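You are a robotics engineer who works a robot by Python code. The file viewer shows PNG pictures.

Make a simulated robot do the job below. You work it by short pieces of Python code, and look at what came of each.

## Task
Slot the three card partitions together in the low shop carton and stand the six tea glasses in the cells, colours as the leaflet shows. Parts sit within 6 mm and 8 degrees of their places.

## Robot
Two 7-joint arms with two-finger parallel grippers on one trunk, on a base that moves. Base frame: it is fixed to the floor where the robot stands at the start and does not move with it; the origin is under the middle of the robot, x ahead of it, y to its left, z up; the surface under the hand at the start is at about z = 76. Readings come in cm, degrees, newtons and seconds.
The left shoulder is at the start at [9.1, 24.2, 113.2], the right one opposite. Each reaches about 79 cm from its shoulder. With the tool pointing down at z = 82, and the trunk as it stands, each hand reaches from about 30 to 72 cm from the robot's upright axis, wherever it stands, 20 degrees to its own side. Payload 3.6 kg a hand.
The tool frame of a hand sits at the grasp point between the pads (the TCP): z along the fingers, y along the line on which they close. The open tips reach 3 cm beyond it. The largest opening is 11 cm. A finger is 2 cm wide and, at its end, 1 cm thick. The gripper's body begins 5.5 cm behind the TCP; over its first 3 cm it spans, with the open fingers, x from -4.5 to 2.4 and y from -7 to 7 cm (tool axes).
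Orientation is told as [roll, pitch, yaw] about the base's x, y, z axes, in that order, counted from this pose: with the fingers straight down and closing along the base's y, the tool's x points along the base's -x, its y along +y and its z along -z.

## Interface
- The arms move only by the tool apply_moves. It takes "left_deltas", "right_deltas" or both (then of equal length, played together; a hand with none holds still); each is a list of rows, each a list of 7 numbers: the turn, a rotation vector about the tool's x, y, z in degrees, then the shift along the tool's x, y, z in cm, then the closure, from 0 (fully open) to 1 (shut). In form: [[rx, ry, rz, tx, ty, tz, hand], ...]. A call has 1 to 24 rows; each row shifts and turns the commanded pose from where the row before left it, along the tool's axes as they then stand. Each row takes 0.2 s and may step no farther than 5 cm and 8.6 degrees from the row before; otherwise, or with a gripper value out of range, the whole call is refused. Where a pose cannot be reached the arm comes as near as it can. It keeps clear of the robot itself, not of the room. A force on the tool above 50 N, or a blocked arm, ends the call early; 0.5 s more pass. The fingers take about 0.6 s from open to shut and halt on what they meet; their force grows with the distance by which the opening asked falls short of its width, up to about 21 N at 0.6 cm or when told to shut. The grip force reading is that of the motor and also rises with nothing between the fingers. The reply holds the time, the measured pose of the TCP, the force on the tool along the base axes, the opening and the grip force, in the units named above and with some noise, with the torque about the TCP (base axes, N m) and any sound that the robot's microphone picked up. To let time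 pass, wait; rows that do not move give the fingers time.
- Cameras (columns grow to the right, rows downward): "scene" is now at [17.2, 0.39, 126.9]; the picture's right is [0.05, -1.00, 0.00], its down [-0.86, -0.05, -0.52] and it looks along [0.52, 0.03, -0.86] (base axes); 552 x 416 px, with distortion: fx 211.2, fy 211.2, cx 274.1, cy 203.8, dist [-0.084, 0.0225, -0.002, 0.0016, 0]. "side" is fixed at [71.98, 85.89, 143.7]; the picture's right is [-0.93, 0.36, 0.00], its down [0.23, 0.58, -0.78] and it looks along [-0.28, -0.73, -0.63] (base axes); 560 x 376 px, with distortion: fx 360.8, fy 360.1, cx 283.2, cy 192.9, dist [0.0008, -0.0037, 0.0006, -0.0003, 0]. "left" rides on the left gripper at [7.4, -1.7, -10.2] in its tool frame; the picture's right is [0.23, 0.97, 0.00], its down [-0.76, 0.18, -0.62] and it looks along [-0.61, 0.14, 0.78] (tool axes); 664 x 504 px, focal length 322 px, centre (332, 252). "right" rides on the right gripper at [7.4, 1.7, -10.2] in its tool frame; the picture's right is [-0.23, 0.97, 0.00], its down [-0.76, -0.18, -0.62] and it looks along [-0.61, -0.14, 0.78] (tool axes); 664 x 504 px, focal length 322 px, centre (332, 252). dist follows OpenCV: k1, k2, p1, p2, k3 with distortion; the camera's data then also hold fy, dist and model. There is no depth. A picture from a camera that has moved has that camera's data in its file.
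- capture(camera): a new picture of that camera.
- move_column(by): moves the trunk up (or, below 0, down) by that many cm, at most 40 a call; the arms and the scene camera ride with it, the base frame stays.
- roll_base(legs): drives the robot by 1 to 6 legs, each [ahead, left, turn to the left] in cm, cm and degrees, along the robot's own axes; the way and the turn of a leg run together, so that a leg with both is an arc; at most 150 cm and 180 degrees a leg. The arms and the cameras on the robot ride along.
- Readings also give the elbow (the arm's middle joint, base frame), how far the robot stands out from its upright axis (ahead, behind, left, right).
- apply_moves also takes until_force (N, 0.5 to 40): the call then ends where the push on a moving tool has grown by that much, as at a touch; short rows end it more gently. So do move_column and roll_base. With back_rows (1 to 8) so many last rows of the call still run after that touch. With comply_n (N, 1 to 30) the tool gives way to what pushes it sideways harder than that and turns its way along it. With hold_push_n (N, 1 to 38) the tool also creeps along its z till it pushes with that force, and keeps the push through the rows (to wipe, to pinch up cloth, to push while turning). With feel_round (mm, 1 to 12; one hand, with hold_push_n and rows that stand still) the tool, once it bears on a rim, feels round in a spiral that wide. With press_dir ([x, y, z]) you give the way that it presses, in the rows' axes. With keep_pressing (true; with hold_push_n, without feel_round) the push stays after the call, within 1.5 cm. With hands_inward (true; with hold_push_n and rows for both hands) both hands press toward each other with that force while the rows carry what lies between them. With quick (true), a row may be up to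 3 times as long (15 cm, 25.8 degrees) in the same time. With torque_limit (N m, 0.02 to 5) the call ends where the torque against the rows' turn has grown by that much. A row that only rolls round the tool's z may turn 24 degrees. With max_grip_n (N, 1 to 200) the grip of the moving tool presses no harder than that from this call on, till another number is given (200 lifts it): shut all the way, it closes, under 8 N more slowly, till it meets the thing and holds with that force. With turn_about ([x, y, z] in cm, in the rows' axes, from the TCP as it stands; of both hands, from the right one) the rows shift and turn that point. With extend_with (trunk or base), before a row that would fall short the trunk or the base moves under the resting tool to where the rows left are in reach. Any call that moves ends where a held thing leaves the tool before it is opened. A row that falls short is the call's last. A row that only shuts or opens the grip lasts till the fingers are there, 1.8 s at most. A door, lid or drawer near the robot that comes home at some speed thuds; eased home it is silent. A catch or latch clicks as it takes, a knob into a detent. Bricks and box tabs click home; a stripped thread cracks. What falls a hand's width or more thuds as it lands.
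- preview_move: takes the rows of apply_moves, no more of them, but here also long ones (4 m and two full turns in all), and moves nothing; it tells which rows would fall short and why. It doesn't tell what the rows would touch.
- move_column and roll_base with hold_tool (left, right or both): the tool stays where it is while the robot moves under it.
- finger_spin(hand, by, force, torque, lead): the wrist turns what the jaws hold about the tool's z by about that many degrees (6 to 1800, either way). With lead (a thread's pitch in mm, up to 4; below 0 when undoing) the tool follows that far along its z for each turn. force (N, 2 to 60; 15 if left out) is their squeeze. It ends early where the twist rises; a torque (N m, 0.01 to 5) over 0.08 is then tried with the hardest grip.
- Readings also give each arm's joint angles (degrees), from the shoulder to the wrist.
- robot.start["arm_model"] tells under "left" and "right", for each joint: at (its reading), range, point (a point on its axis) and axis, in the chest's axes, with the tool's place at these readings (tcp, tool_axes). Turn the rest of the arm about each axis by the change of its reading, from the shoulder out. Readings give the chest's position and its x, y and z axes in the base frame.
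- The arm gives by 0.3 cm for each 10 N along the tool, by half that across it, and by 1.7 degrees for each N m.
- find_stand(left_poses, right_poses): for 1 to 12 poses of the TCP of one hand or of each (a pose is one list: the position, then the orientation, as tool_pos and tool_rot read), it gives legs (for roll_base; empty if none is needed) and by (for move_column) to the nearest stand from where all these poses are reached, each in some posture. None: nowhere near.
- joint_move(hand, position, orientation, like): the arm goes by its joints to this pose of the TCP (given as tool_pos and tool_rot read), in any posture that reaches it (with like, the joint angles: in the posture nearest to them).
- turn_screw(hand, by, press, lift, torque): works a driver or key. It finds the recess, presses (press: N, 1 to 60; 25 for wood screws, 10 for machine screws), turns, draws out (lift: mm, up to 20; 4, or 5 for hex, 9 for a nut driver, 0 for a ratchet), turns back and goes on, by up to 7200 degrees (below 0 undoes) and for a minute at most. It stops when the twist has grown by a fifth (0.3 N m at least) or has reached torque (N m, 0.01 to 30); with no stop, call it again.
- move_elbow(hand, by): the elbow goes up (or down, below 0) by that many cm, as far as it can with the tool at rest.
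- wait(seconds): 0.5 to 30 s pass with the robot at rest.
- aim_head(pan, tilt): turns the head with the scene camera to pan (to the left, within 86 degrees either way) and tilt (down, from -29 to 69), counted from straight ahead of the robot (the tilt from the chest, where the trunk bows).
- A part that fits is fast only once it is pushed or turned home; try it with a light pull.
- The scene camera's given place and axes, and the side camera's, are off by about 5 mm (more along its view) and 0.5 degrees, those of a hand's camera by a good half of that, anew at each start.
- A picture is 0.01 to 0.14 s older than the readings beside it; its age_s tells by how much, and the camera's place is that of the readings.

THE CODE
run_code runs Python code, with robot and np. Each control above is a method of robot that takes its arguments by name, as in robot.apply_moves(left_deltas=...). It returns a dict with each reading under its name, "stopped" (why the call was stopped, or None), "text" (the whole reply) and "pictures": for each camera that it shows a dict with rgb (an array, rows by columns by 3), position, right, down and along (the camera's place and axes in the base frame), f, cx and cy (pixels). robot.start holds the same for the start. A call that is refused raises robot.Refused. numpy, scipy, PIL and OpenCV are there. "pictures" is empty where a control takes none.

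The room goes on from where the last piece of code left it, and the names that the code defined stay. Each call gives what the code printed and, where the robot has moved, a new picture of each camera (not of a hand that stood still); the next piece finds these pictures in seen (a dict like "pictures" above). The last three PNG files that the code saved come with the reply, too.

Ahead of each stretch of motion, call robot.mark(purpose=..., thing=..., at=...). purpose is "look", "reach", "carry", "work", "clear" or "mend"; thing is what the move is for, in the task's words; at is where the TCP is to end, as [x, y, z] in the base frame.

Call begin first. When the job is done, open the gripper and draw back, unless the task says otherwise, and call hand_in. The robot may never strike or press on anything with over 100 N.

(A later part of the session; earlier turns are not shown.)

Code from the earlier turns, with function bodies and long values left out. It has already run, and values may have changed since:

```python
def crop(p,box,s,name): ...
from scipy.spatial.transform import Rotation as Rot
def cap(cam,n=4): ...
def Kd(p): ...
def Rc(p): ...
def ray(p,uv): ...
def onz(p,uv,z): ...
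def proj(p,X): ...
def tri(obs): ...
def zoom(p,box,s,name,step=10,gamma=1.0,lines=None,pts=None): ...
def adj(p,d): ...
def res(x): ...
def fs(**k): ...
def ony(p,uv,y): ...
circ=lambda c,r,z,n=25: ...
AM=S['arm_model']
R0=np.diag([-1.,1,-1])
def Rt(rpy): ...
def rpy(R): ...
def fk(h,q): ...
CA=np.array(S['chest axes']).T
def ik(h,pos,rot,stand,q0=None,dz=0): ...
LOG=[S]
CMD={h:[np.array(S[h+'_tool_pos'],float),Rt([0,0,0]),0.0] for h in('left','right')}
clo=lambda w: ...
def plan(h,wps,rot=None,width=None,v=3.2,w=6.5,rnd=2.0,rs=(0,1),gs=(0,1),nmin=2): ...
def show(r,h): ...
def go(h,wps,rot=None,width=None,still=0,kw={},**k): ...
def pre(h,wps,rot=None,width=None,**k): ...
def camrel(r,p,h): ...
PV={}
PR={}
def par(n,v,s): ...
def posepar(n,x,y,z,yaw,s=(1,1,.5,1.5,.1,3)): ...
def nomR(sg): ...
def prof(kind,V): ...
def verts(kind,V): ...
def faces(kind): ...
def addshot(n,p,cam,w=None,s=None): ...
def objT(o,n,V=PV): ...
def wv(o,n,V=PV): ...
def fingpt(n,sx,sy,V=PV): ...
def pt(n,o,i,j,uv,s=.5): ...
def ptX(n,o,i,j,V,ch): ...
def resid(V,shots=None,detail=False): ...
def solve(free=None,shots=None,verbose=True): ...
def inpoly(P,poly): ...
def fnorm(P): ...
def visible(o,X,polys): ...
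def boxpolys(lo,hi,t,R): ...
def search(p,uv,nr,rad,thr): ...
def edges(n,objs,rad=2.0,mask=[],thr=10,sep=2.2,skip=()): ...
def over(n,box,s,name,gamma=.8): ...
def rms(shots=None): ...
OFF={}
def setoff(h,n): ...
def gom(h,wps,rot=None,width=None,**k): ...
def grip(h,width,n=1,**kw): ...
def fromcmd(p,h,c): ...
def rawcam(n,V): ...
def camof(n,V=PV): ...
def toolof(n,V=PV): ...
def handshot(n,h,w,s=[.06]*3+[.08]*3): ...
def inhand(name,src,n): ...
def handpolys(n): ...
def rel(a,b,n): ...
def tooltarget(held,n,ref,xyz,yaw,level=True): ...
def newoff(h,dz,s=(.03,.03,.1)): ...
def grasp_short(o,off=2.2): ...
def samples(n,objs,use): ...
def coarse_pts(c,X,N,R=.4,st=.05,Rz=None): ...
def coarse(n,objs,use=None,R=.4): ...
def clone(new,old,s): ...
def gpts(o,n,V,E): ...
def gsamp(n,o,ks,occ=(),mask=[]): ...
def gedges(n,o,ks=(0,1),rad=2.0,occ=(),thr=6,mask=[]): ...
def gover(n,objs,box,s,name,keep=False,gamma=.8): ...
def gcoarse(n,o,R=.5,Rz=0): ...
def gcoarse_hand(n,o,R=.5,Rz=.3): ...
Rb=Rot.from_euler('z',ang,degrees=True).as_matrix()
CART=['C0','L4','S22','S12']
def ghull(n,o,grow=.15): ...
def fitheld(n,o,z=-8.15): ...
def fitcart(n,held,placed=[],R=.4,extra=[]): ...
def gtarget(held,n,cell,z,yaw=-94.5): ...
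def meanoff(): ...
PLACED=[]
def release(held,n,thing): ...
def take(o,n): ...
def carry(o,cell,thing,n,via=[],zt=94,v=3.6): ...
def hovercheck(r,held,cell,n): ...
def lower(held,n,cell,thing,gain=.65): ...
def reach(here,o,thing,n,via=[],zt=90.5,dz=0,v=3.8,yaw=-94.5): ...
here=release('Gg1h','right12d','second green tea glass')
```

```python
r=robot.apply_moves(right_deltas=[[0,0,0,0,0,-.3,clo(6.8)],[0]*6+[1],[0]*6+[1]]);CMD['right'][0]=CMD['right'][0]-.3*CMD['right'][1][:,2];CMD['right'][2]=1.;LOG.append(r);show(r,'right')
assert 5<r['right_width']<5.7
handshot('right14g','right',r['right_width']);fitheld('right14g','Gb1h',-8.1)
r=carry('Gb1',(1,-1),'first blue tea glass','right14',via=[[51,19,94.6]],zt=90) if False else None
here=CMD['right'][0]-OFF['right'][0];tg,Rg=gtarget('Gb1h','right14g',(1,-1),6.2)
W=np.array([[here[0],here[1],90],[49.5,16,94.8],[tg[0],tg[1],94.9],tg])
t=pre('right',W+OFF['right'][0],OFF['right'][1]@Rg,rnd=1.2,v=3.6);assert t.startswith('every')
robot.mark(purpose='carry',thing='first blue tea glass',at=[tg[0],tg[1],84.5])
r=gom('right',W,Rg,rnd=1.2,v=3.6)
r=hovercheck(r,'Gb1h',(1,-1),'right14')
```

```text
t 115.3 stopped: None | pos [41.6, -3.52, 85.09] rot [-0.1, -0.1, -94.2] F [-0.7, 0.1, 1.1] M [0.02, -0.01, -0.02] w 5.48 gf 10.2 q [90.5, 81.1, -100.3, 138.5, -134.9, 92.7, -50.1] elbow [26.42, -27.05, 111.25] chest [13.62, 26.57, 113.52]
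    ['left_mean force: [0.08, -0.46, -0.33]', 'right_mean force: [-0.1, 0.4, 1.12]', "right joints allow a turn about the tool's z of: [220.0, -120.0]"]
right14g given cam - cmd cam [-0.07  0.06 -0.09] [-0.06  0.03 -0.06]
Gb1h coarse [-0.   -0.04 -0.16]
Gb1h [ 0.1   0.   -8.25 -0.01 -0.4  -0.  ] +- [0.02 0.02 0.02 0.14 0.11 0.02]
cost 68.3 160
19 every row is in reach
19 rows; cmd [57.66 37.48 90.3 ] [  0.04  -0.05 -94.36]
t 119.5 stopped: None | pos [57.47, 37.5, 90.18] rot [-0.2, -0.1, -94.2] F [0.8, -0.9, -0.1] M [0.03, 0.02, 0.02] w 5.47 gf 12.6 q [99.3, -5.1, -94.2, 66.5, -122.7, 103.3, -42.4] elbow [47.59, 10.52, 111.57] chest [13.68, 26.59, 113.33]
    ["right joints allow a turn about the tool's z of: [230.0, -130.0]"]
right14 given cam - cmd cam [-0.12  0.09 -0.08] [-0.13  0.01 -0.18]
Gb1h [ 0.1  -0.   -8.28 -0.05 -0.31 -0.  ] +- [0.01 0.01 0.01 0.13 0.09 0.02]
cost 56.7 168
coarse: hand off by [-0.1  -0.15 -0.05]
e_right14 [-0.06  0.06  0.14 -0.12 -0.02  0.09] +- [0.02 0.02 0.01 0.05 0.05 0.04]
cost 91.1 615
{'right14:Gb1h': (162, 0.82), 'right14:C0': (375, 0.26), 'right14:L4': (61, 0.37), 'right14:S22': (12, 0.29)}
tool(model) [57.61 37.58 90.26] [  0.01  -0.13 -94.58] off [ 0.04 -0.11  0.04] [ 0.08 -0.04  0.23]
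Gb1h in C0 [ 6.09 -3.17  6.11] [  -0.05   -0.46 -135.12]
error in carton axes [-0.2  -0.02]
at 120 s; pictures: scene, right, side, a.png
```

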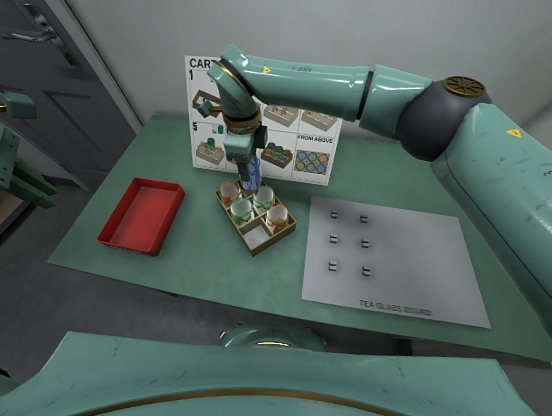

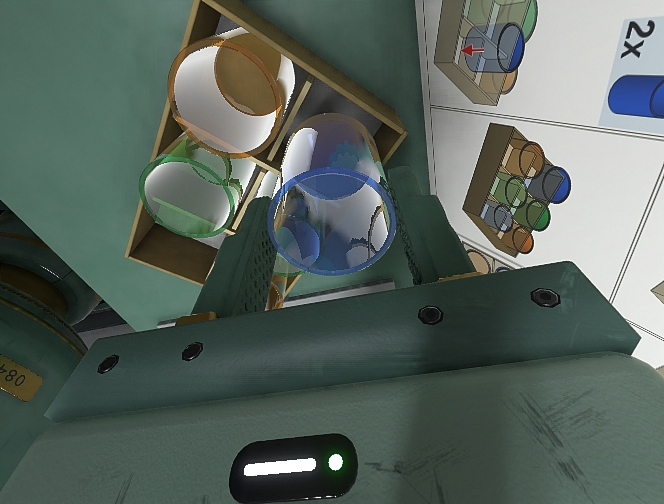

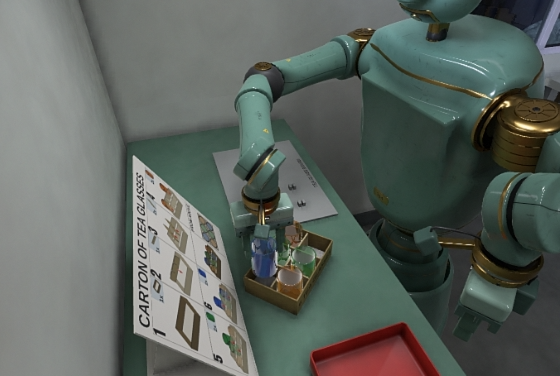

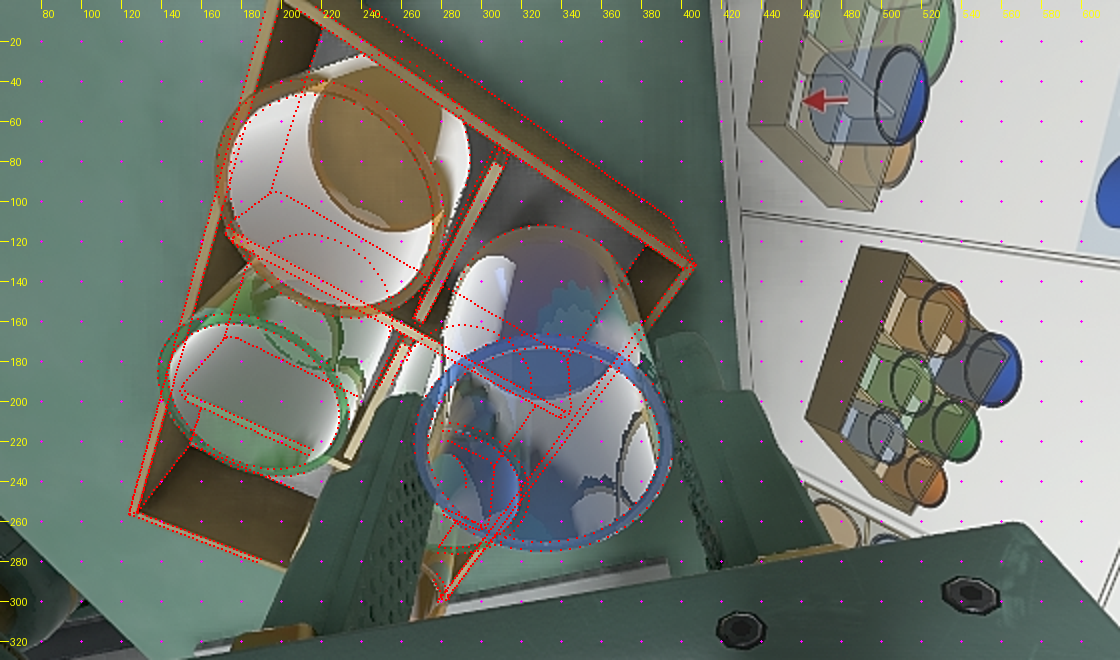

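```python
r=lower('Gb1h','right14',(1,-1),'first blue tea glass',.55)
addshot('scene20',cap('scene'),'scene',s=[.05]*6)
zoom(camof('scene20'),(380,60,552,416),3,'b.png',step=20,gamma=.6)
zoom(camof('scene11'),(320,0,552,360),3,'c.png',step=20,gamma=.6)
c=camof('right13');print('skirting',[onz(c,uv,0) for uv in[(0,259),(120,229)]])
c=camof('side0');print('skirting side',[onz(c,uv,0) for uv in[(420,211),(495,194)]])
```

```text
17 rows; cmd [57.73 37.54 84.46] [  0.04  -0.05 -94.36]
t 123.1 stopped: None | pos [57.71, 37.56, 84.71] rot [0.0, 0.0, -94.2] F [-0.2, 0.6, 2.0] M [0.06, -0.03, 0.01] w 5.47 gf 12.7 q [92.5, -6.6, -95.3, 62.6, -126.3, 98.7, -42.1] elbow [47.15, 11.21, 107.87] chest [13.66, 26.59, 113.31]
    ['left_mean force: [0.02, 0.54, 0.15]', 'right_mean force: [-0.01, 0.8, 1.38]', "right joints allow a turn about the tool's z of: [230.0, -130.0]"]
right14d given cam - cmd cam [-0.08  0.14  0.2 ] [ 0.03 -0.08  0.06]
coarse: hand off by [0.   0.05 0.15]
e_right14d [-0.02  0.08 -0.15  0.06  0.02  0.03] +- [0.01 0.01 0.01 0.05 0.04 0.04]
cost 25.3 305
{'right14d:C0': (269, 0.23), 'right14d:L4': (30, 0.16)}
Gb1h in C0 [ 6.41 -3.1   0.49] [  -0.01   -0.28 -135.05]
error in carton axes [0.12 0.05]
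skirting [array([-101.43,  -32.24,    0.  ]), array([-47.94, -34.97,  -0.  ])]
skirting side [array([-62.53, -34.2 ,   0.  ]), array([-117.11,  -30.25,    0.  ])]
at 123 s; pictures: scene, right, side, a.png, b.png, c.png
```

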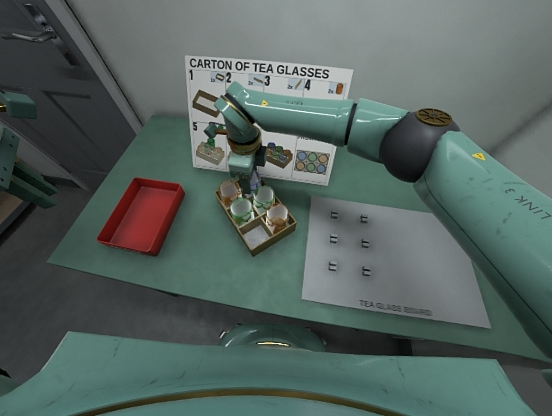

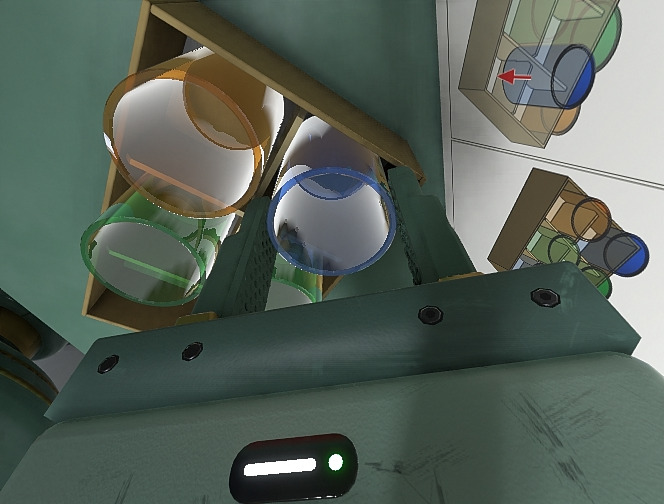

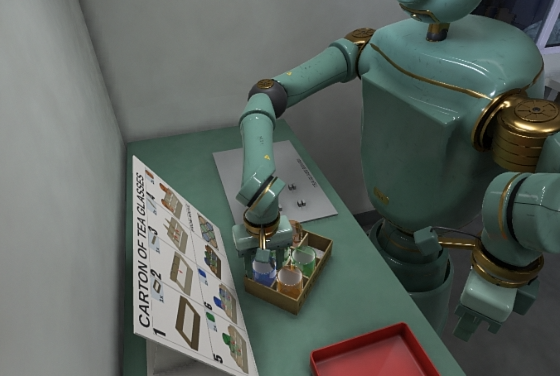

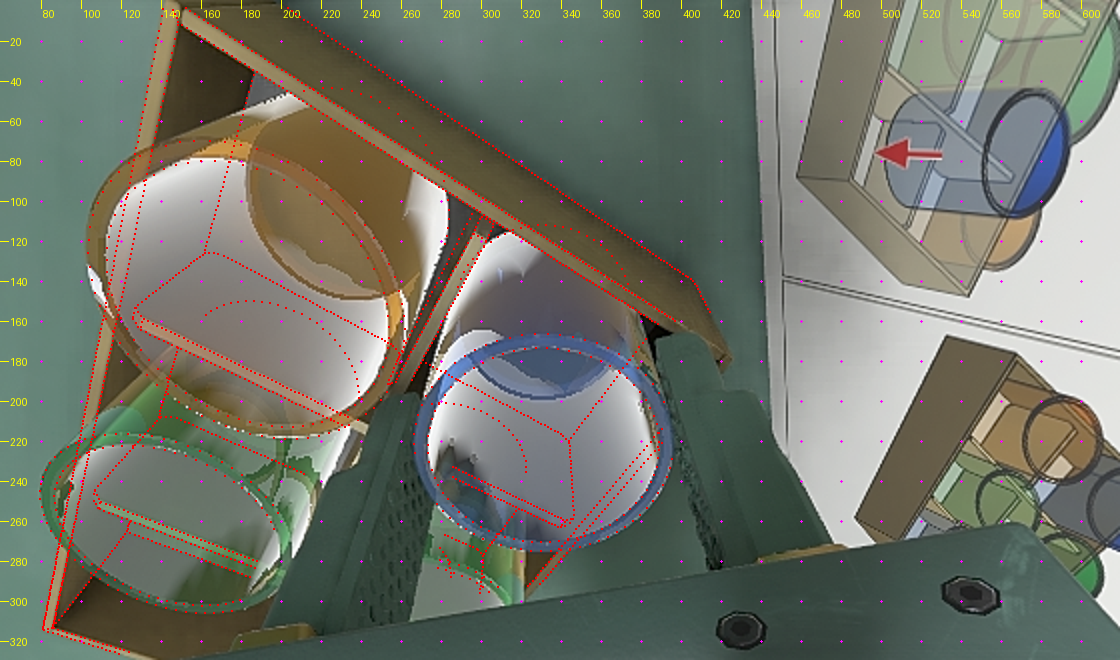

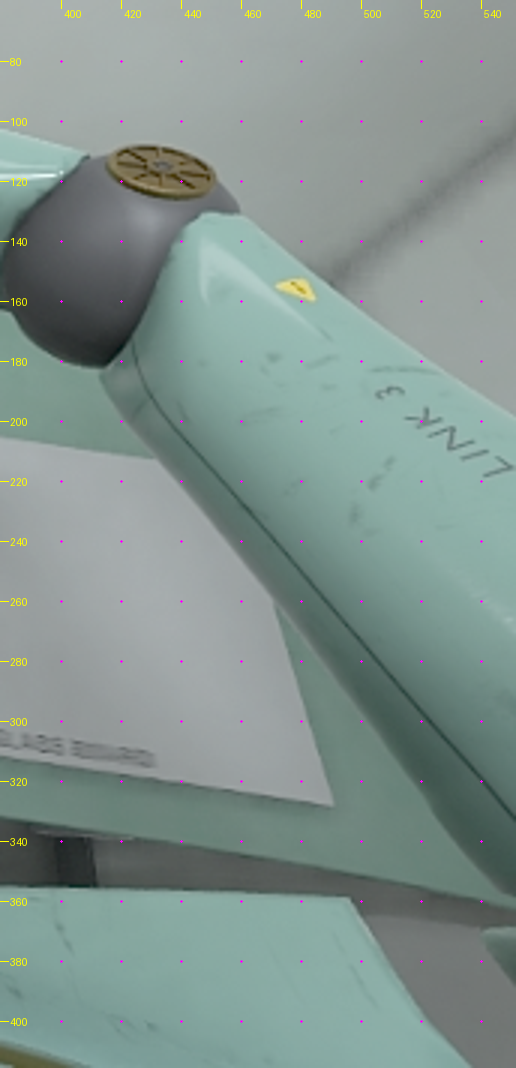

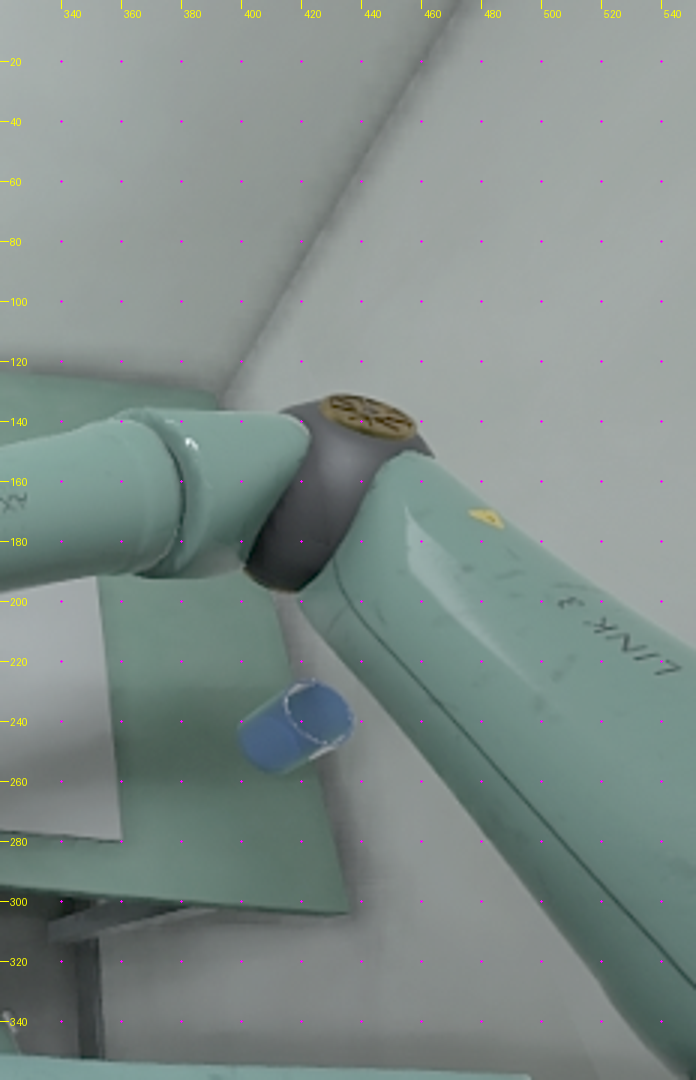

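```python
def axes6(h,q):
    m=AM[h];R=np.eye(3);out=[]
    for i in range(7):
        a=np.array(m['axis'][i]);a/=np.linalg.norm(a);out.append(R@a);R=R@Rot.from_rotvec(a*np.radians(q[i]-m['at'][i])).as_matrix()
    return np.array(out)
last=None
for x in LOG:
    ca=np.array(x['chest axes']).T;cp=np.array(x['chest position']);hd=np.arctan2(-ca[0,1],ca[1,1]);Rh=Rot.from_euler('z',hd).as_matrix();b=np.array([6.4,26.15,0]) if abs(hd)>.02 else np.zeros(3)
    for h in('left','right'):
        q=x[h+'_joint angles'];_,_,pts=fk(h,q);w=Rh.T@(ca@pts[5]+cp-b);el=Rh.T@(np.array(x[h+'_elbow'])-b);a6=Rh.T@ca@axes6(h,q)[5];a6*=np.sign(a6[2])
        if w[0]>el[0]+2 and w[0]>38 and (last is None or np.linalg.norm(w-last)>2): print(h,'wrist',w,'axis6',a6,'ahead-wrist',round(x['stands out'][0]-w[0],1),'right-elbow',round(x['stands out'][3]+el[1],1));last=w
cs,c0,c1=camof('side0'),camof('scene11'),camof('scene20')
def vline(obs):
    A=[];b=[]
    for c,uv in obs:
        v=ray(c,uv);n=np.array([-v[1],v[0]]);n/=np.linalg.norm(n);A.append(n);b.append(n@c['position'][:2])
    return np.linalg.lstsq(np.array(A),np.array(b),rcond=None)[0]
print('room corner',vline([(c0,(473,2)),(c0,(420,88)),(c1,(550,104)),(c1,(495,149)),(cs,(126,141)),(cs,(84,5))]))
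c=camof('right0');print('table right edge',onz(c,(23.5,53.5),75.87),onz(c,(158,252),75.87))
print('skirting',[onz(c0,uv,0) for uv in[(345.5,320),(346.5,350)]])
for tilt in(0,12,18):
    Rg=Rot.from_euler('z',-94.5,degrees=True).as_matrix()@Rot.from_euler('y',-tilt,degrees=True).as_matrix()@R0
    q,e,pts=ik('right',[37.5,-34,84.2],rpy(Rg),(6.4,26.15,3.8),[90,95,-100,120,-125,90,-80]);a6=Rb@CA@axes6('right',q)[5];print(tilt,Rg[:,2],q.round(0),round(e,2),'elbow',pts[3],'wrist',pts[5],a6*np.sign(a6[2]))
```

```text
left wrist [ 53.05  10.52 106.58] axis6 [0.35 0.79 0.5 ] ahead-wrist 5.7 right-elbow 74.7
left wrist [ 52.92  10.38 100.99] axis6 [0.4  0.77 0.5 ] ahead-wrist 5.8 right-elbow 74.0
left wrist [ 50.52  35.74 106.78] axis6 [0.08 0.86 0.5 ] ahead-wrist 5.5 right-elbow 90.4
left wrist [ 50.77  35.8  100.66] axis6 [0.12 0.86 0.5 ] ahead-wrist 5.4 right-elbow 89.6
left wrist [ 46.07  12.85 101.09] axis6 [0.52 0.69 0.5 ] ahead-wrist 5.8 right-elbow 79.1
left wrist [ 51.9   39.57 106.22] axis6 [-0.09  0.86  0.5 ] ahead-wrist 8.7 right-elbow 90.5
left wrist [ 51.81  39.26 100.7 ] axis6 [-0.04  0.86  0.5 ] ahead-wrist 8.7 right-elbow 89.7
left wrist [ 38.95  13.52 101.22] axis6 [0.63 0.59 0.5 ] ahead-wrist 6.0 right-elbow 81.5
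left wrist [ 46.76  35.48 106.71] axis6 [0.08 0.86 0.5 ] ahead-wrist 8.6 right-elbow 91.9
left wrist [ 46.78  35.35 100.81] axis6 [0.13 0.86 0.5 ] ahead-wrist 8.8 right-elbow 90.8
right wrist [ 41.93   0.36 103.54] axis6 [ 0.72 -0.48  0.5 ] ahead-wrist 5.9 right-elbow 4.9
right wrist [ 53.21 -35.4  102.92] axis6 [ 0.09 -0.86  0.5 ] ahead-wrist 5.8 right-elbow 6.7
right wrist [ 47.88  12.54 108.85] axis6 [ 0.59 -0.63  0.5 ] ahead-wrist 5.9 right-elbow 15.3
right wrist [ 48.12  12.76 103.28] axis6 [ 0.6  -0.63  0.5 ] ahead-wrist 5.9 right-elbow 16.2
right wrist [ 63.66 -33.84 103.34] axis6 [-0.15 -0.85  0.5 ] ahead-wrist 5.9 right-elbow 6.0
right wrist [ 46.53   3.97 109.52] axis6 [ 0.65 -0.57  0.5 ] ahead-wrist 6.0 right-elbow 6.6
right wrist [ 46.67   3.93 103.88] axis6 [ 0.66 -0.56  0.5 ] ahead-wrist 6.0 right-elbow 6.5
right wrist [ 41.97 -32.92 104.01] axis6 [ 0.33 -0.8   0.5 ] ahead-wrist 5.9 right-elbow 6.8
right wrist [ 42.93   9.11 109.29] axis6 [ 0.71 -0.49  0.5 ] ahead-wrist 5.9 right-elbow 10.3
right wrist [ 43.04   9.13 103.6 ] axis6 [ 0.72 -0.47  0.5 ] ahead-wrist 5.9 right-elbow 10.3
right wrist [ 51.76   7.79 109.27] axis6 [ 0.55 -0.67  0.5 ] ahead-wrist 5.8 right-elbow 11.7
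right wrist [ 51.87   8.03 103.65] axis6 [ 0.55 -0.67  0.5 ] ahead-wrist 5.9 right-elbow 12.5
room corner [ 84.06 -42.45]
table right edge [ 23.97 -37.06  75.87] [ 52.03 -38.35  75.87]
skirting [array([ 23.31, -38.46,   0.  ]), array([  9.17, -37.56,   0.  ])]
0 [ 0.  0. -1.] [  82.  109.  -96.  100. -109.   77. -113.] 0.0 elbow [ 11.84 -28.23 115.32] wrist [ 37.5  -33.99 103.21] [-0.4  -0.77  0.5 ]
12 [-0.02 -0.21 -0.98] [  76.  109.  -92.  108. -125.   76.  -98.] 0.0 elbow [ 12.25 -28.22 116.27] wrist [ 37.81 -30.06 102.79] [-0.18 -0.72  0.67]
18 [-0.02 -0.31 -0.95] [  72.  109.  -91.  111. -133.   77.  -91.] 0.0 elbow [ 12.8  -28.26 116.61] wrist [ 37.96 -28.14 102.27] [-0.07 -0.67  0.74]
at 123 s; pictures: none, as the robot has not moved
```

```python
here=release('Gb1h','right14d','first blue tea glass')
par('Gb2',[37.55,-33.7,75.87,0,0,0],[1,1,.2,.02,.02,.02])
Rtilt=Rot.from_euler('z',-94.5,degrees=True).as_matrix()@Rot.from_euler('y',-12,degrees=True).as_matrix()@R0
def gtilt():
    x=PV['Gb2'];return np.array([x[0]-1.9*Rtilt[0,2],x[1]-1.9*Rtilt[1,2],x[2]+8.25])
g=gtilt();W=np.array([[here[0],here[1],90.8],[47,0,91.5],[g[0]+.3,g[1]+2.5,91],[g[0],g[1]+.3,88]]);k=dict(rs=(.12,.75),gs=(.15,.4),rnd=1.2,v=4.4)
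t=pre('right',W+OFF['right'][0],OFF['right'][1]@Rtilt,7.8,**k);assert t.startswith('every')
rows,_=plan('right',W+OFF['right'][0],OFF['right'][1]@Rtilt,7.8,**k);print(np.linalg.norm(np.array(rows)[:,3:6],axis=1))
robot.mark(purpose='reach',thing='second blue tea glass',at=list(g))
r=gom('right',W,Rtilt,7.8,**k);print(r['stands out'])
handshot('right15','right',r['right_width']);gcoarse('right15','Gb2',.6,.28)
for it in range(3):
    gedges('right15','Gb2',(0,1,2),rad=3);solve(['Gb2'],['right15'],verbose=['Gb2'] if it==2 else False)
gover('right15',['Gb2'],(60,0,620,330),2,'a.png')
```

```text
t 124.3 stopped: None | pos [57.66, 37.68, 84.66] rot [-0.1, -0.1, -94.2] F [-0.3, 0.2, 1.0] M [0.04, 0.01, 0.01] w 6.74 gf 0.0 q [92.4, -6.8, -95.4, 62.2, -126.2, 98.5, -42.2] elbow [47.07, 11.23, 107.93] chest [13.67, 26.59, 113.3]
    ['left_mean force: [-0.08, 0.02, 0.03]', 'right_mean force: [0.06, 0.05, 0.73]', "right joints allow a turn about the tool's z of: [230.0, -130.0]"]
24 every row is in reach
[0.59 1.42 2.14 2.51 3.42 4.02 4.31 4.31 4.31 4.31 4.31 4.31 4.31 4.31 4.31 4.31 4.31 4.31 4.02 3.42 2.79 2.1  1.42 0.59]
24 rows; cmd [ 37.49 -33.23  87.98] [  0.04 -12.05 -94.36]
t 129.7 stopped: None | pos [37.55, -33.3, 87.75] rot [0.1, -11.8, -94.3] F [0.2, -0.2, 0.5] M [-0.03, 0.01, 0.01] w 7.84 gf 0.1 q [112.0, 114.7, -108.8, 111.7, -140.9, 101.6, -113.9] elbow [9.17, -27.32, 110.28] chest [13.56, 26.61, 113.45]
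    ["right joints allow a turn about the tool's z of: [300.0, -70.0]"]
[42.6, 30.5, 62.1, 64.7]
right15 given cam - cmd cam [-0.17 -0.02 -0.17] [ 0.23 -0.19 -0.02]
Gb2 coarse [ 0.16 -0.04  0.24]
Gb2 [ 37.69 -33.77  76.08  -0.01   0.01   0.  ] +- [0.01 0.01 0.02 0.02 0.02 0.02]
cost 83.4 177
at 130 s; pictures: scene, right, side, a.png
```

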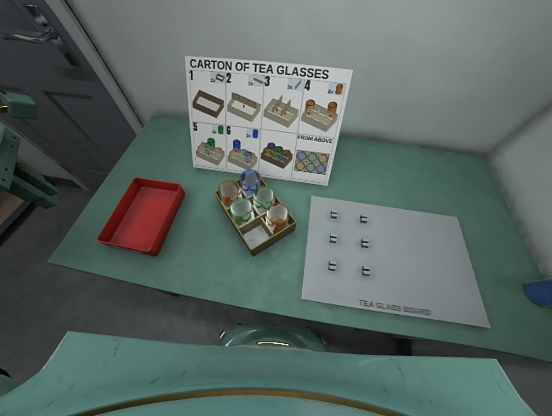

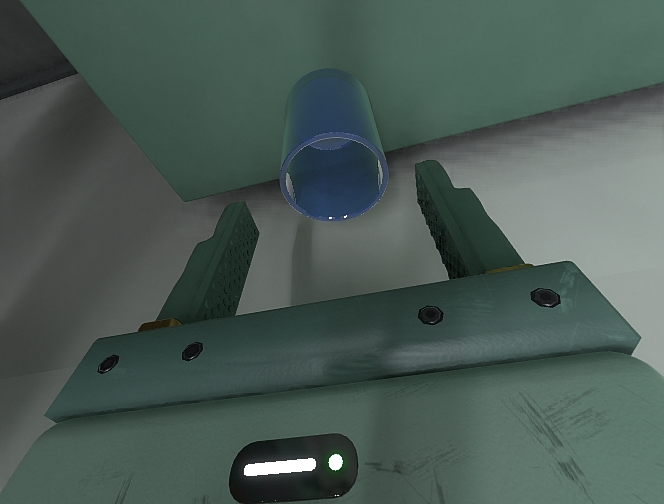

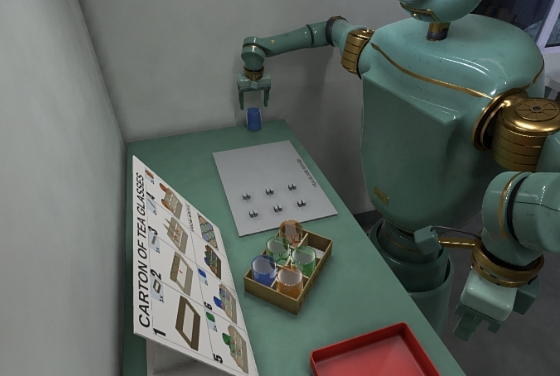

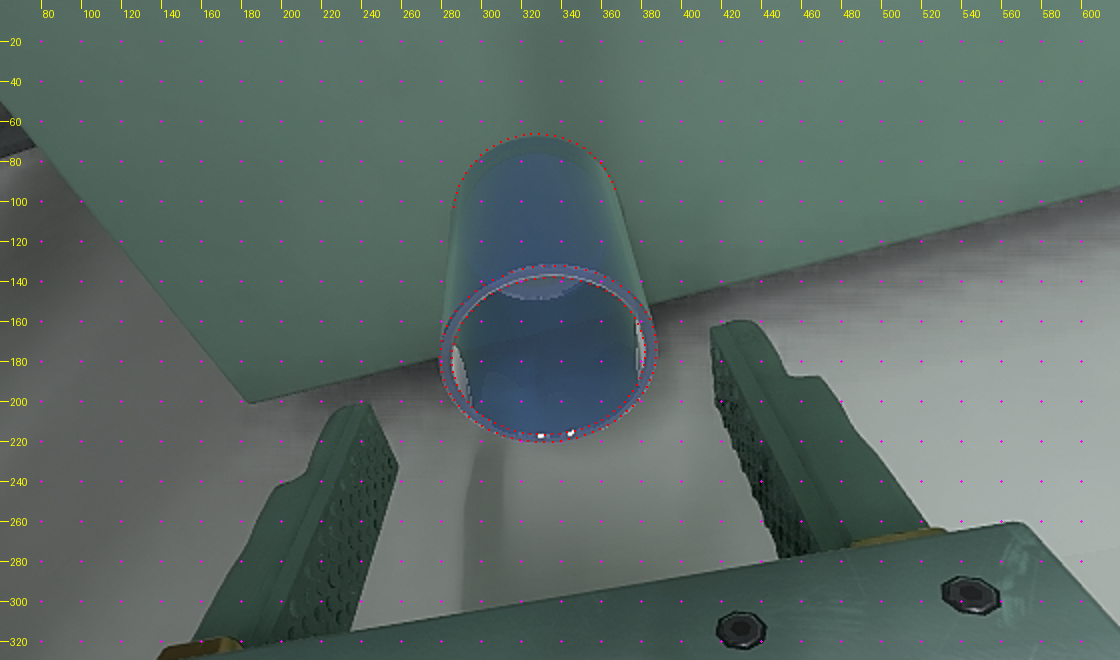

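```python
g=gtilt()-[0,0,.08]
robot.mark(purpose='reach',thing='second blue tea glass',at=list(g))
r=gom('right',g,Rtilt,7.0,v=1.3)
r=grip('right',0,2);assert 5<r['right_width']<5.7
handshot('right16g','right',r['right_width'])
tp,tR=toolof('right16g');x=(tR@R0).T@(PV['Gb2'][:3]-tp);print(x)
par('Gb2h',[x[0],0,x[2],0,12,0],[.3,.1,.3,.7,1,.02]);gcoarse('right16g','Gb2h',.32,.32);fitheld('right16g','Gb2h')
tg,Rg=gtarget('Gb2h','right16g',(-1,1),6.2);print(tg,rpy(Rg))
here=CMD['right'][0]-OFF['right'][0]
W=np.array([[here[0],here[1]+.3,89],[44,-12,92],[45.5,10,94.5],[tg[0],tg[1],94.9],tg])
t=pre('right',W+OFF['right'][0],OFF['right'][1]@Rg,rnd=1.2,v=4.4)
rows,_=plan('right',W+OFF['right'][0],OFF['right'][1]@Rg,rnd=1.2,v=4.4);print(np.linalg.norm(np.array(rows)[:,3:6],axis=1))
gover('right16g',['Gb2h'],(180,40,500,320),3,'a.png')
```

```text
4 rows; cmd [ 37.63 -33.6   84.23] [  0.04 -12.05 -94.36]
t 130.8 stopped: None | pos [37.64, -33.37, 84.02] rot [0.0, -11.9, -94.3] F [0.5, -0.5, -0.1] M [0.02, 0.01, 0.0] w 7.16 gf 0.1 q [112.6, 113.0, -116.3, 109.1, -139.4, 93.1, -108.9] elbow [9.8, -27.85, 110.07] chest [13.58, 26.61, 113.44]
    ["right joints allow a turn about the tool's z of: [300.0, -70.0]"]
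t 132.2 stopped: None | pos [37.67, -33.38, 84.07] rot [0.0, -11.9, -94.3] F [-0.3, -0.3, 0.9] M [0.02, 0.02, 0.02] w 5.32 gf 10.0 q [112.5, 112.9, -116.2, 109.0, -139.3, 93.1, -108.9] elbow [9.87, -27.59, 109.94] chest [13.56, 26.62, 113.44]
    ['left_mean force: [0.08, 0.19, -0.03]', 'right_mean force: [-0.17, 0.01, 0.29]', "right joints allow a turn about the tool's z of: [300.0, -70.0]"]
right16g given cam - cmd cam [ 0.08  0.17 -0.19] [ 0.17 -0.08  0.09]
[-1.3   0.03 -8.07]
Gb2h coarse [-0.   -0.08  0.04]
Gb2h [-1.11 -0.02 -8.15 -0.13 11.43  0.  ] +- [0.01 0.01 0.02 0.12 0.09 0.02]
cost 107.4 160
[44.13 34.74 90.27] [  0.14 -11.43 -94.53]
23 every row is in reach
[0.61 1.47 2.19 2.82 3.54 4.16 4.31 4.31 4.3  4.31 4.31 4.31 4.31 4.31 4.31 4.31 4.31 4.16 3.54 2.84 2.15 1.47 0.61]
at 132 s; pictures: scene, right, side, a.png
```

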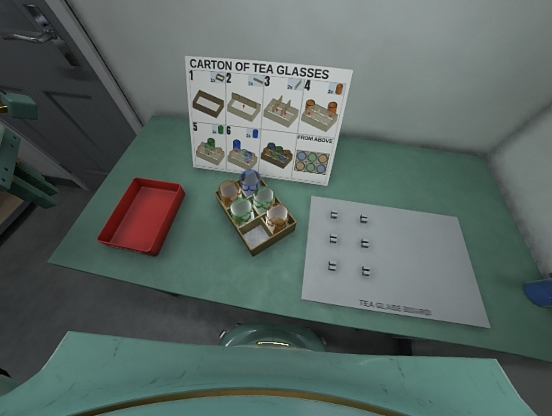

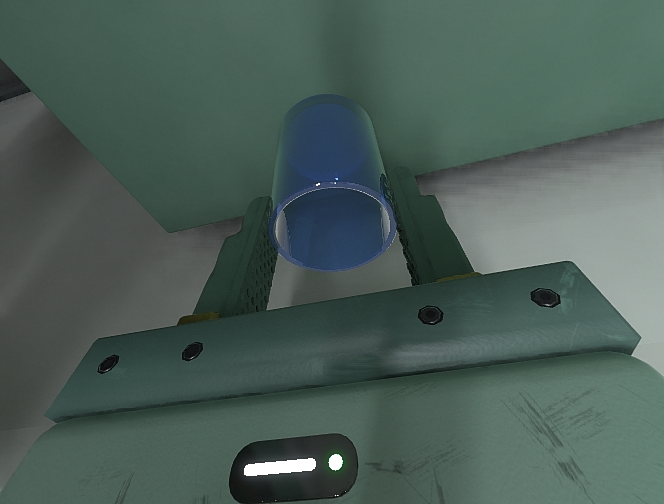

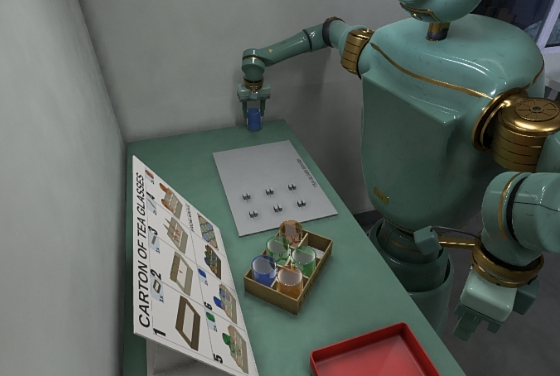

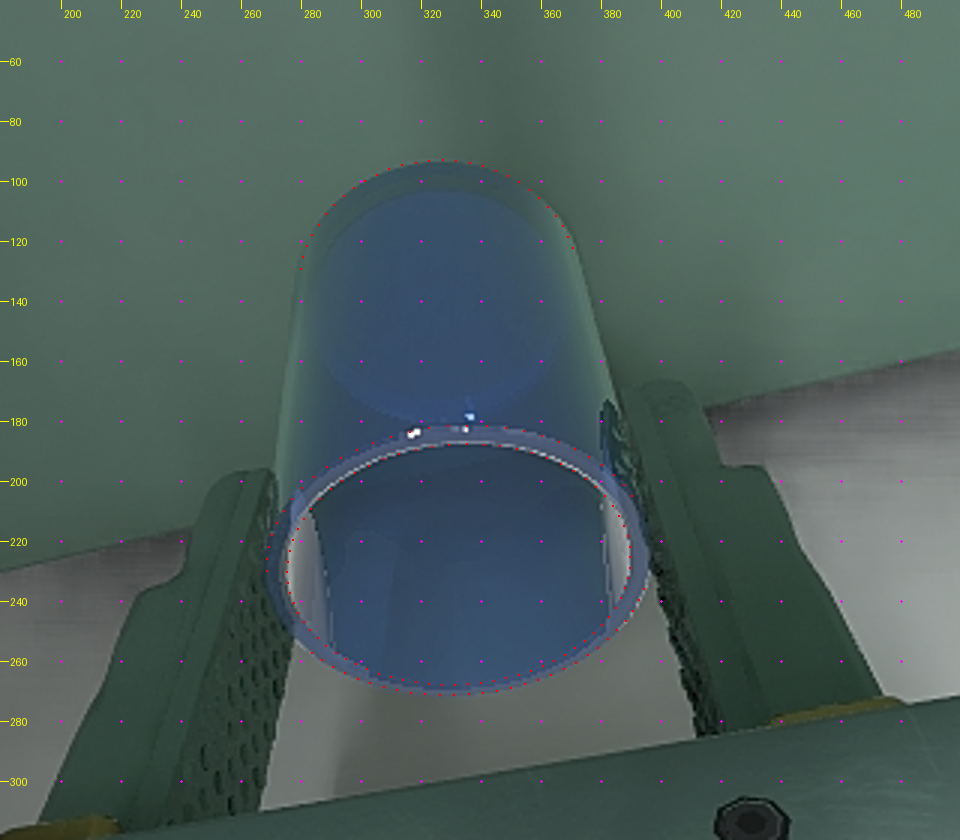

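```python
Rw=Rot.from_euler('z',-94.5,degrees=True).as_matrix()@Rot.from_euler('y',-11.8,degrees=True).as_matrix()
def gtarget(held,n,cell,z,yaw=-94.5):
    tb,Rb_=objT('C0',n);tg=tb+Rb_@np.array([6.29*cell[0],3.15*cell[1]-.01,z]);tR=toolof(n)[1]@R0 if n!='right16g' else Rw
    return tg-tR@PV[held][:3],Rw@R0
tg,Rg=gtarget('Gb2h','right16g',(-1,1),6.3)
W=np.array([[here[0],here[1]+.3,89],[44,-12,92],[45.5,10,94.5],[tg[0],tg[1],95],tg])
robot.mark(purpose='carry',thing='second blue tea glass',at=[tg[0],tg[1],84.6])
r=gom('right',W,Rg,rnd=1.2,v=4.2)
r=hovercheck(r,'Gb2h',(-1,1),'right16')
```

```text
24 rows; cmd [44.06 34.57 90.35] [  0.04 -11.85 -94.36]
t 137.4 stopped: None | pos [44.01, 34.74, 90.23] rot [0.0, -11.9, -94.3] F [-0.3, -0.1, -1.5] M [0.02, 0.02, -0.02] w 5.32 gf 10.4 q [99.7, -4.6, -96.3, 93.7, -128.2, 117.3, -22.9] elbow [47.37, 10.25, 112.21] chest [13.63, 26.61, 113.52]
    ["right joints allow a turn about the tool's z of: [210.0, -150.0]"]
right16 given cam - cmd cam [-0.08  0.21 -0.14] [-0.05 -0.01 -0.07]
Gb2h [-1.12 -0.03 -8.12 -0.2  11.27  0.  ] +- [0.01 0.01 0.02 0.11 0.09 0.02]
cost 73.4 164
coarse: hand off by [ 0.    0.1  -0.05]
e_right16 [-0.05 -0.14 -0.03 -0.04  0.04  0.01] +- [0.02 0.02 0.01 0.07 0.05 0.04]
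cost 93.3 516
{'right16:Gb2h': (158, 0.96), 'right16:C0': (257, 0.28), 'right16:L4': (6, 0.76), 'right16:S22': (68, 0.1), 'right16:S12': (22, 0.07)}
tool(model) [44.12 34.93 90.28] [  0.03 -11.85 -94.48] off [-0.06 -0.36  0.07] [ 0.   -0.02  0.12]
Gb2h in C0 [-6.22  3.27  6.24] [  -0.18   -0.59 -135.01]
error in carton axes [0.07 0.12]
at 137 s; pictures: scene, right, side, a.png
```

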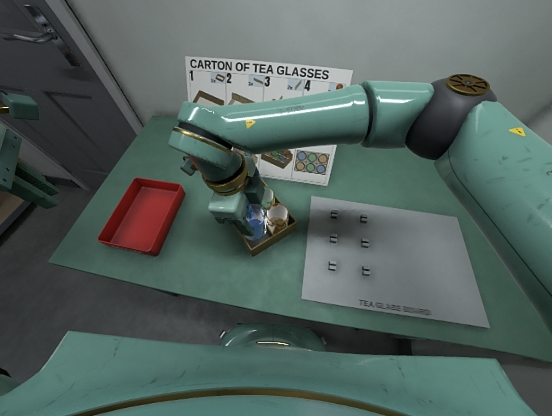

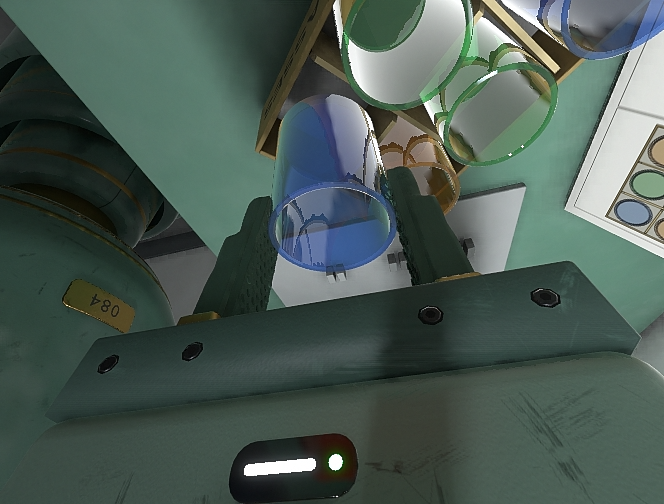

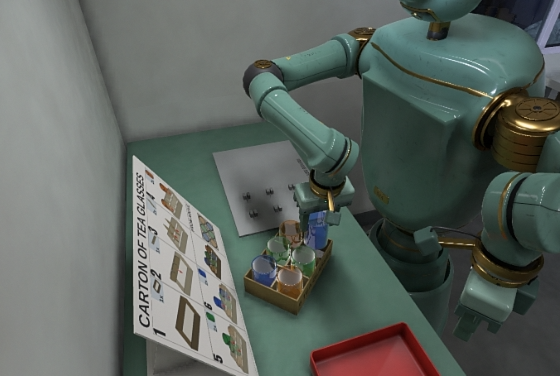

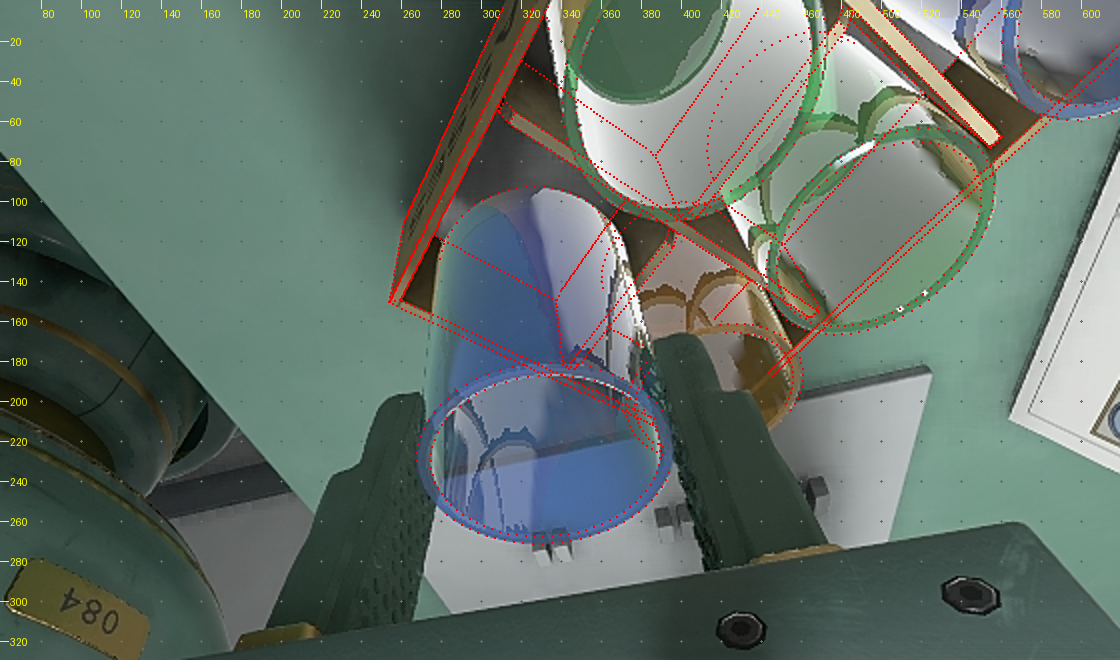

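```python
r=lower('Gb2h','right16',(-1,1),'second blue tea glass',1.0)
```

```text
18 rows; cmd [44.1  34.43 84.38] [  0.04 -11.85 -94.36]
t 141.3 stopped: stopped in row 17 (right hand): the force on the tool changed by as much as was asked; the commanded pose now lies on the row's line, as far along as the tool got | pos [44.06, 34.46, 84.47] rot [0.0, -11.9, -94.3] F [0.6, -0.6, -1.4] M [0.03, -0.01, 0.01] w 5.32 gf 10.4 q [93.2, -4.5, -99.9, 91.8, -132.7, 113.1, -21.5] elbow [47.18, 10.19, 108.36] chest [13.58, 26.7, 113.38]
    ["right joints allow a turn about the tool's z of: [210.0, -160.0]", "stopped in row 17 (right hand): the force on the tool changed by as much as was asked; the commanded pose now lies on the row's line, as far along as the tool got"]
stopped above aim by 0.09381715251113576
right16d given cam - cmd cam [-0.04  0.06  0.08] [-0.03  0.08  0.08]
coarse: hand off by [0.05 0.05 0.1 ]
e_right16d [ 0.04 -0.01 -0.04  0.13  0.01 -0.01] +- [0.03 0.06 0.05 0.06 0.05 0.06]
o_right7 [ 0.1   0.23  0.04  0.06  0.04 -0.14] +- [0.03 0.03 0.07 0.03 0.03 0.03]
cost 34.1 320
{'right16d:C0': (205, 0.25), 'right16d:L4': (21, 0.52), 'right16d:S22': (83, 0.35)}
Gb2h in C0 [-6.27  3.06  0.46] [  -0.18   -0.41 -135.01]
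error in carton axes [ 0.02 -0.09]
at 141 s; pictures: scene, right, side, a.png
```

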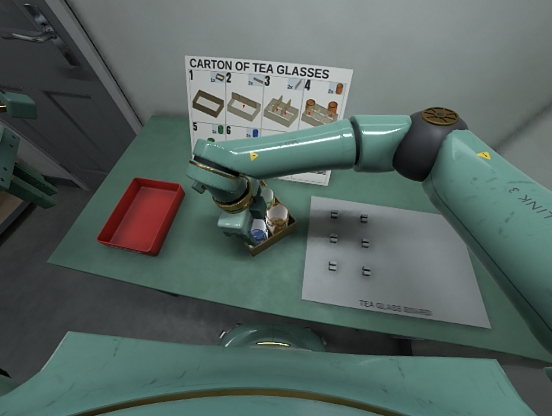

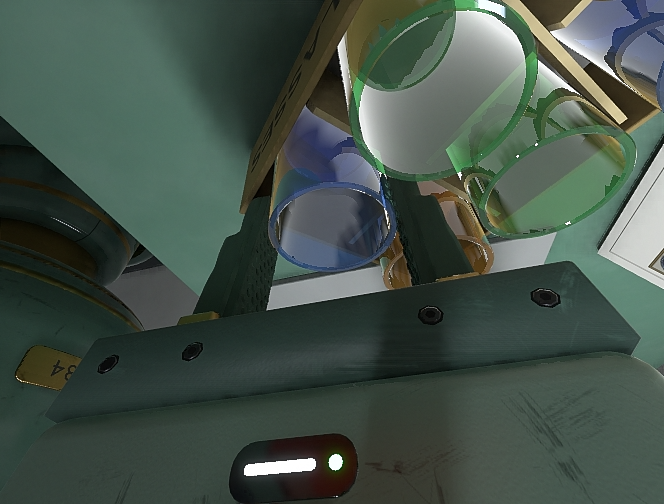

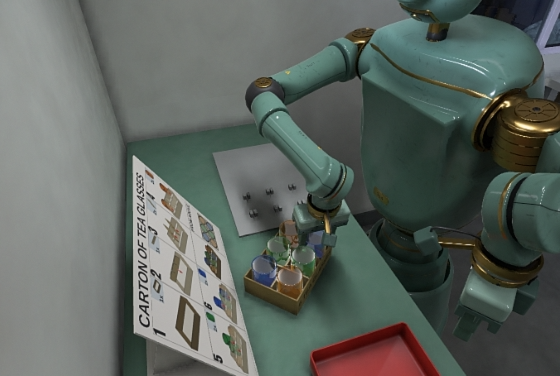

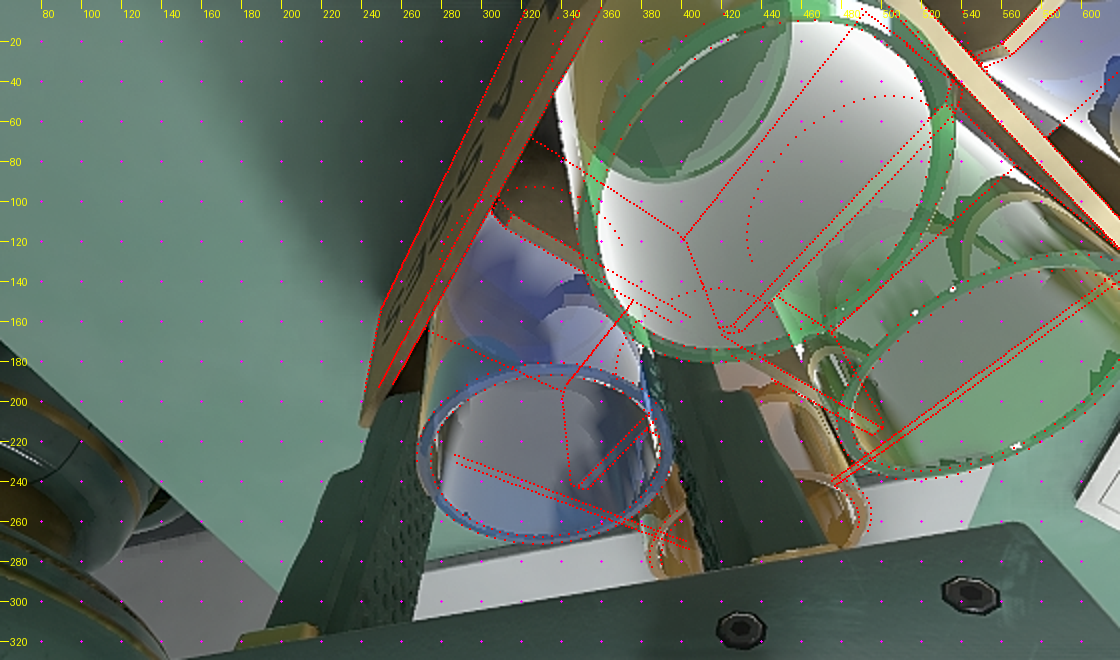

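```python
t,R=objT('Gb2h','right16d');par('Gb2p',[t[0],t[1],76.35,0,0,0],[.3,.3,.05,.02,.02,.02]);PLACED.append('Gb2p');meanoff()
here=CMD['right'][0]-OFF['right'][0]
robot.mark(purpose='clear',thing='second blue tea glass',at=[39,38.5,104])
r=robot.apply_moves(right_deltas=[[0]*6+[clo(w)] for w in [5.6,6.0,6.3]]);CMD['right'][2]=clo(6.3);show(r,'right')
assert r['right_width']>6.0
r=gom('right',[[here[0],here[1]+.15,91],[39,38.5,104]],[0,0,-94.5],10.5,rs=(.3,1),gs=(.35,1),rnd=1.3,v=3)
handshot('right17','right',r['right_width']);fitcart('right17',None,PLACED)
for o in PLACED:
    PR[o]=(PV[o].copy(),np.array([.5,.5,.1,.02,.02,.02]));gcoarse('right17',o,.32,0)
    for it in range(2):
        gedges('right17',o,(0,1),rad=2.5);solve([o],['right17'],verbose=False)
    rel(o,'C0','right17')
for o in CART[1:]:
    PR[o]=(PV[o].copy(),np.array([.3,.3,.1,.3,.2,1.5]));solve([o],['right17'],verbose=False);rel(o,'C0','right17')
gover('right17',PLACED,(330,0,600,210),5,'a.png',keep=True)
crop(cap('side'),(225,195,350,325),7,'b.png')
```

```text
t 142.4 stopped: None | pos [44.05, 34.48, 84.55] rot [0.0, -11.9, -94.3] F [-0.1, 0.2, -0.5] M [-0.02, -0.04, 0.03] w 6.32 gf 0.1 q [93.1, -4.5, -100.0, 91.9, -132.7, 113.1, -21.4] elbow [47.18, 10.19, 108.36] chest [13.58, 26.69, 113.38]
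    ['left_mean force: [0.0, -0.17, 0.05]', 'right_mean force: [-0.36, 0.07, -0.08]', "right joints allow a turn about the tool's z of: [210.0, -160.0]"]
9 rows; cmd [ 38.9   38.27 103.96] [  0.04  -0.05 -94.36]
t 144.7 stopped: None | pos [38.99, 38.31, 104.13] rot [0.0, -0.3, -94.2] F [1.0, 0.2, -1.4] M [-0.03, 0.0, 0.0] w 10.51 gf 0.0 q [109.6, -6.7, -78.3, 100.1, -122.8, 123.4, -16.5] elbow [46.47, 10.96, 118.29] chest [13.57, 26.73, 113.41]
    ["right joints allow a turn about the tool's z of: [210.0, -160.0]"]
right17 given cam - cmd cam [-0.    0.19  0.08] [-0.29  0.05  0.15]
coarse: hand off by [0.   0.   0.25]
e_right17 [-0.02  0.09 -0.12 -0.09  0.1  -0.06] +- [0.05 0.05 0.03 0.08 0.07 0.05]
cost 36.5 305
{'right17:C0': (185, 0.23), 'right17:L4': (13, 0.17), 'right17:S22': (58, 0.6), 'right17:S12': (44, 0.4)}
Ga1p coarse [0.04 0.32 0.  ]
Ga1p in C0 [-5.78 -2.86  0.53] [ -0.02   0.01 -40.54]
Ga2p coarse [-0.    0.04  0.  ]
Ga2p in C0 [6.42 3.09 0.47] [ -0.02   0.01 -40.54]
Gg2p coarse [ 0.04 -0.    0.  ]
Gg2p in C0 [-0.06 -3.17  0.52] [ -0.02   0.01 -40.54]
Gg1p coarse [-0. -0.  0.]
Gg1p in C0 [0.03 3.21 0.55] [ -0.02   0.01 -40.54]
Gb1p coarse [-0.    0.04  0.  ]
Gb1p in C0 [ 6.4  -3.05  0.53] [ -0.02   0.01 -40.54]
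Gb2p coarse [0.04 0.04 0.  ]
Gb2p in C0 [-6.2   3.12  0.55] [ -0.02   0.01 -40.54]
L4 in C0 [-0.03  0.01  0.5 ] [ 0.05  0.03 -0.18]
S22 in C0 [ 3.09 -0.03  0.51] [-0.02  0.01 89.78]
S12 in C0 [-3.15 -0.04  0.49] [ 0.23  0.01 89.95]
at 145 s; pictures: scene, right, side, a.png, b.png
```

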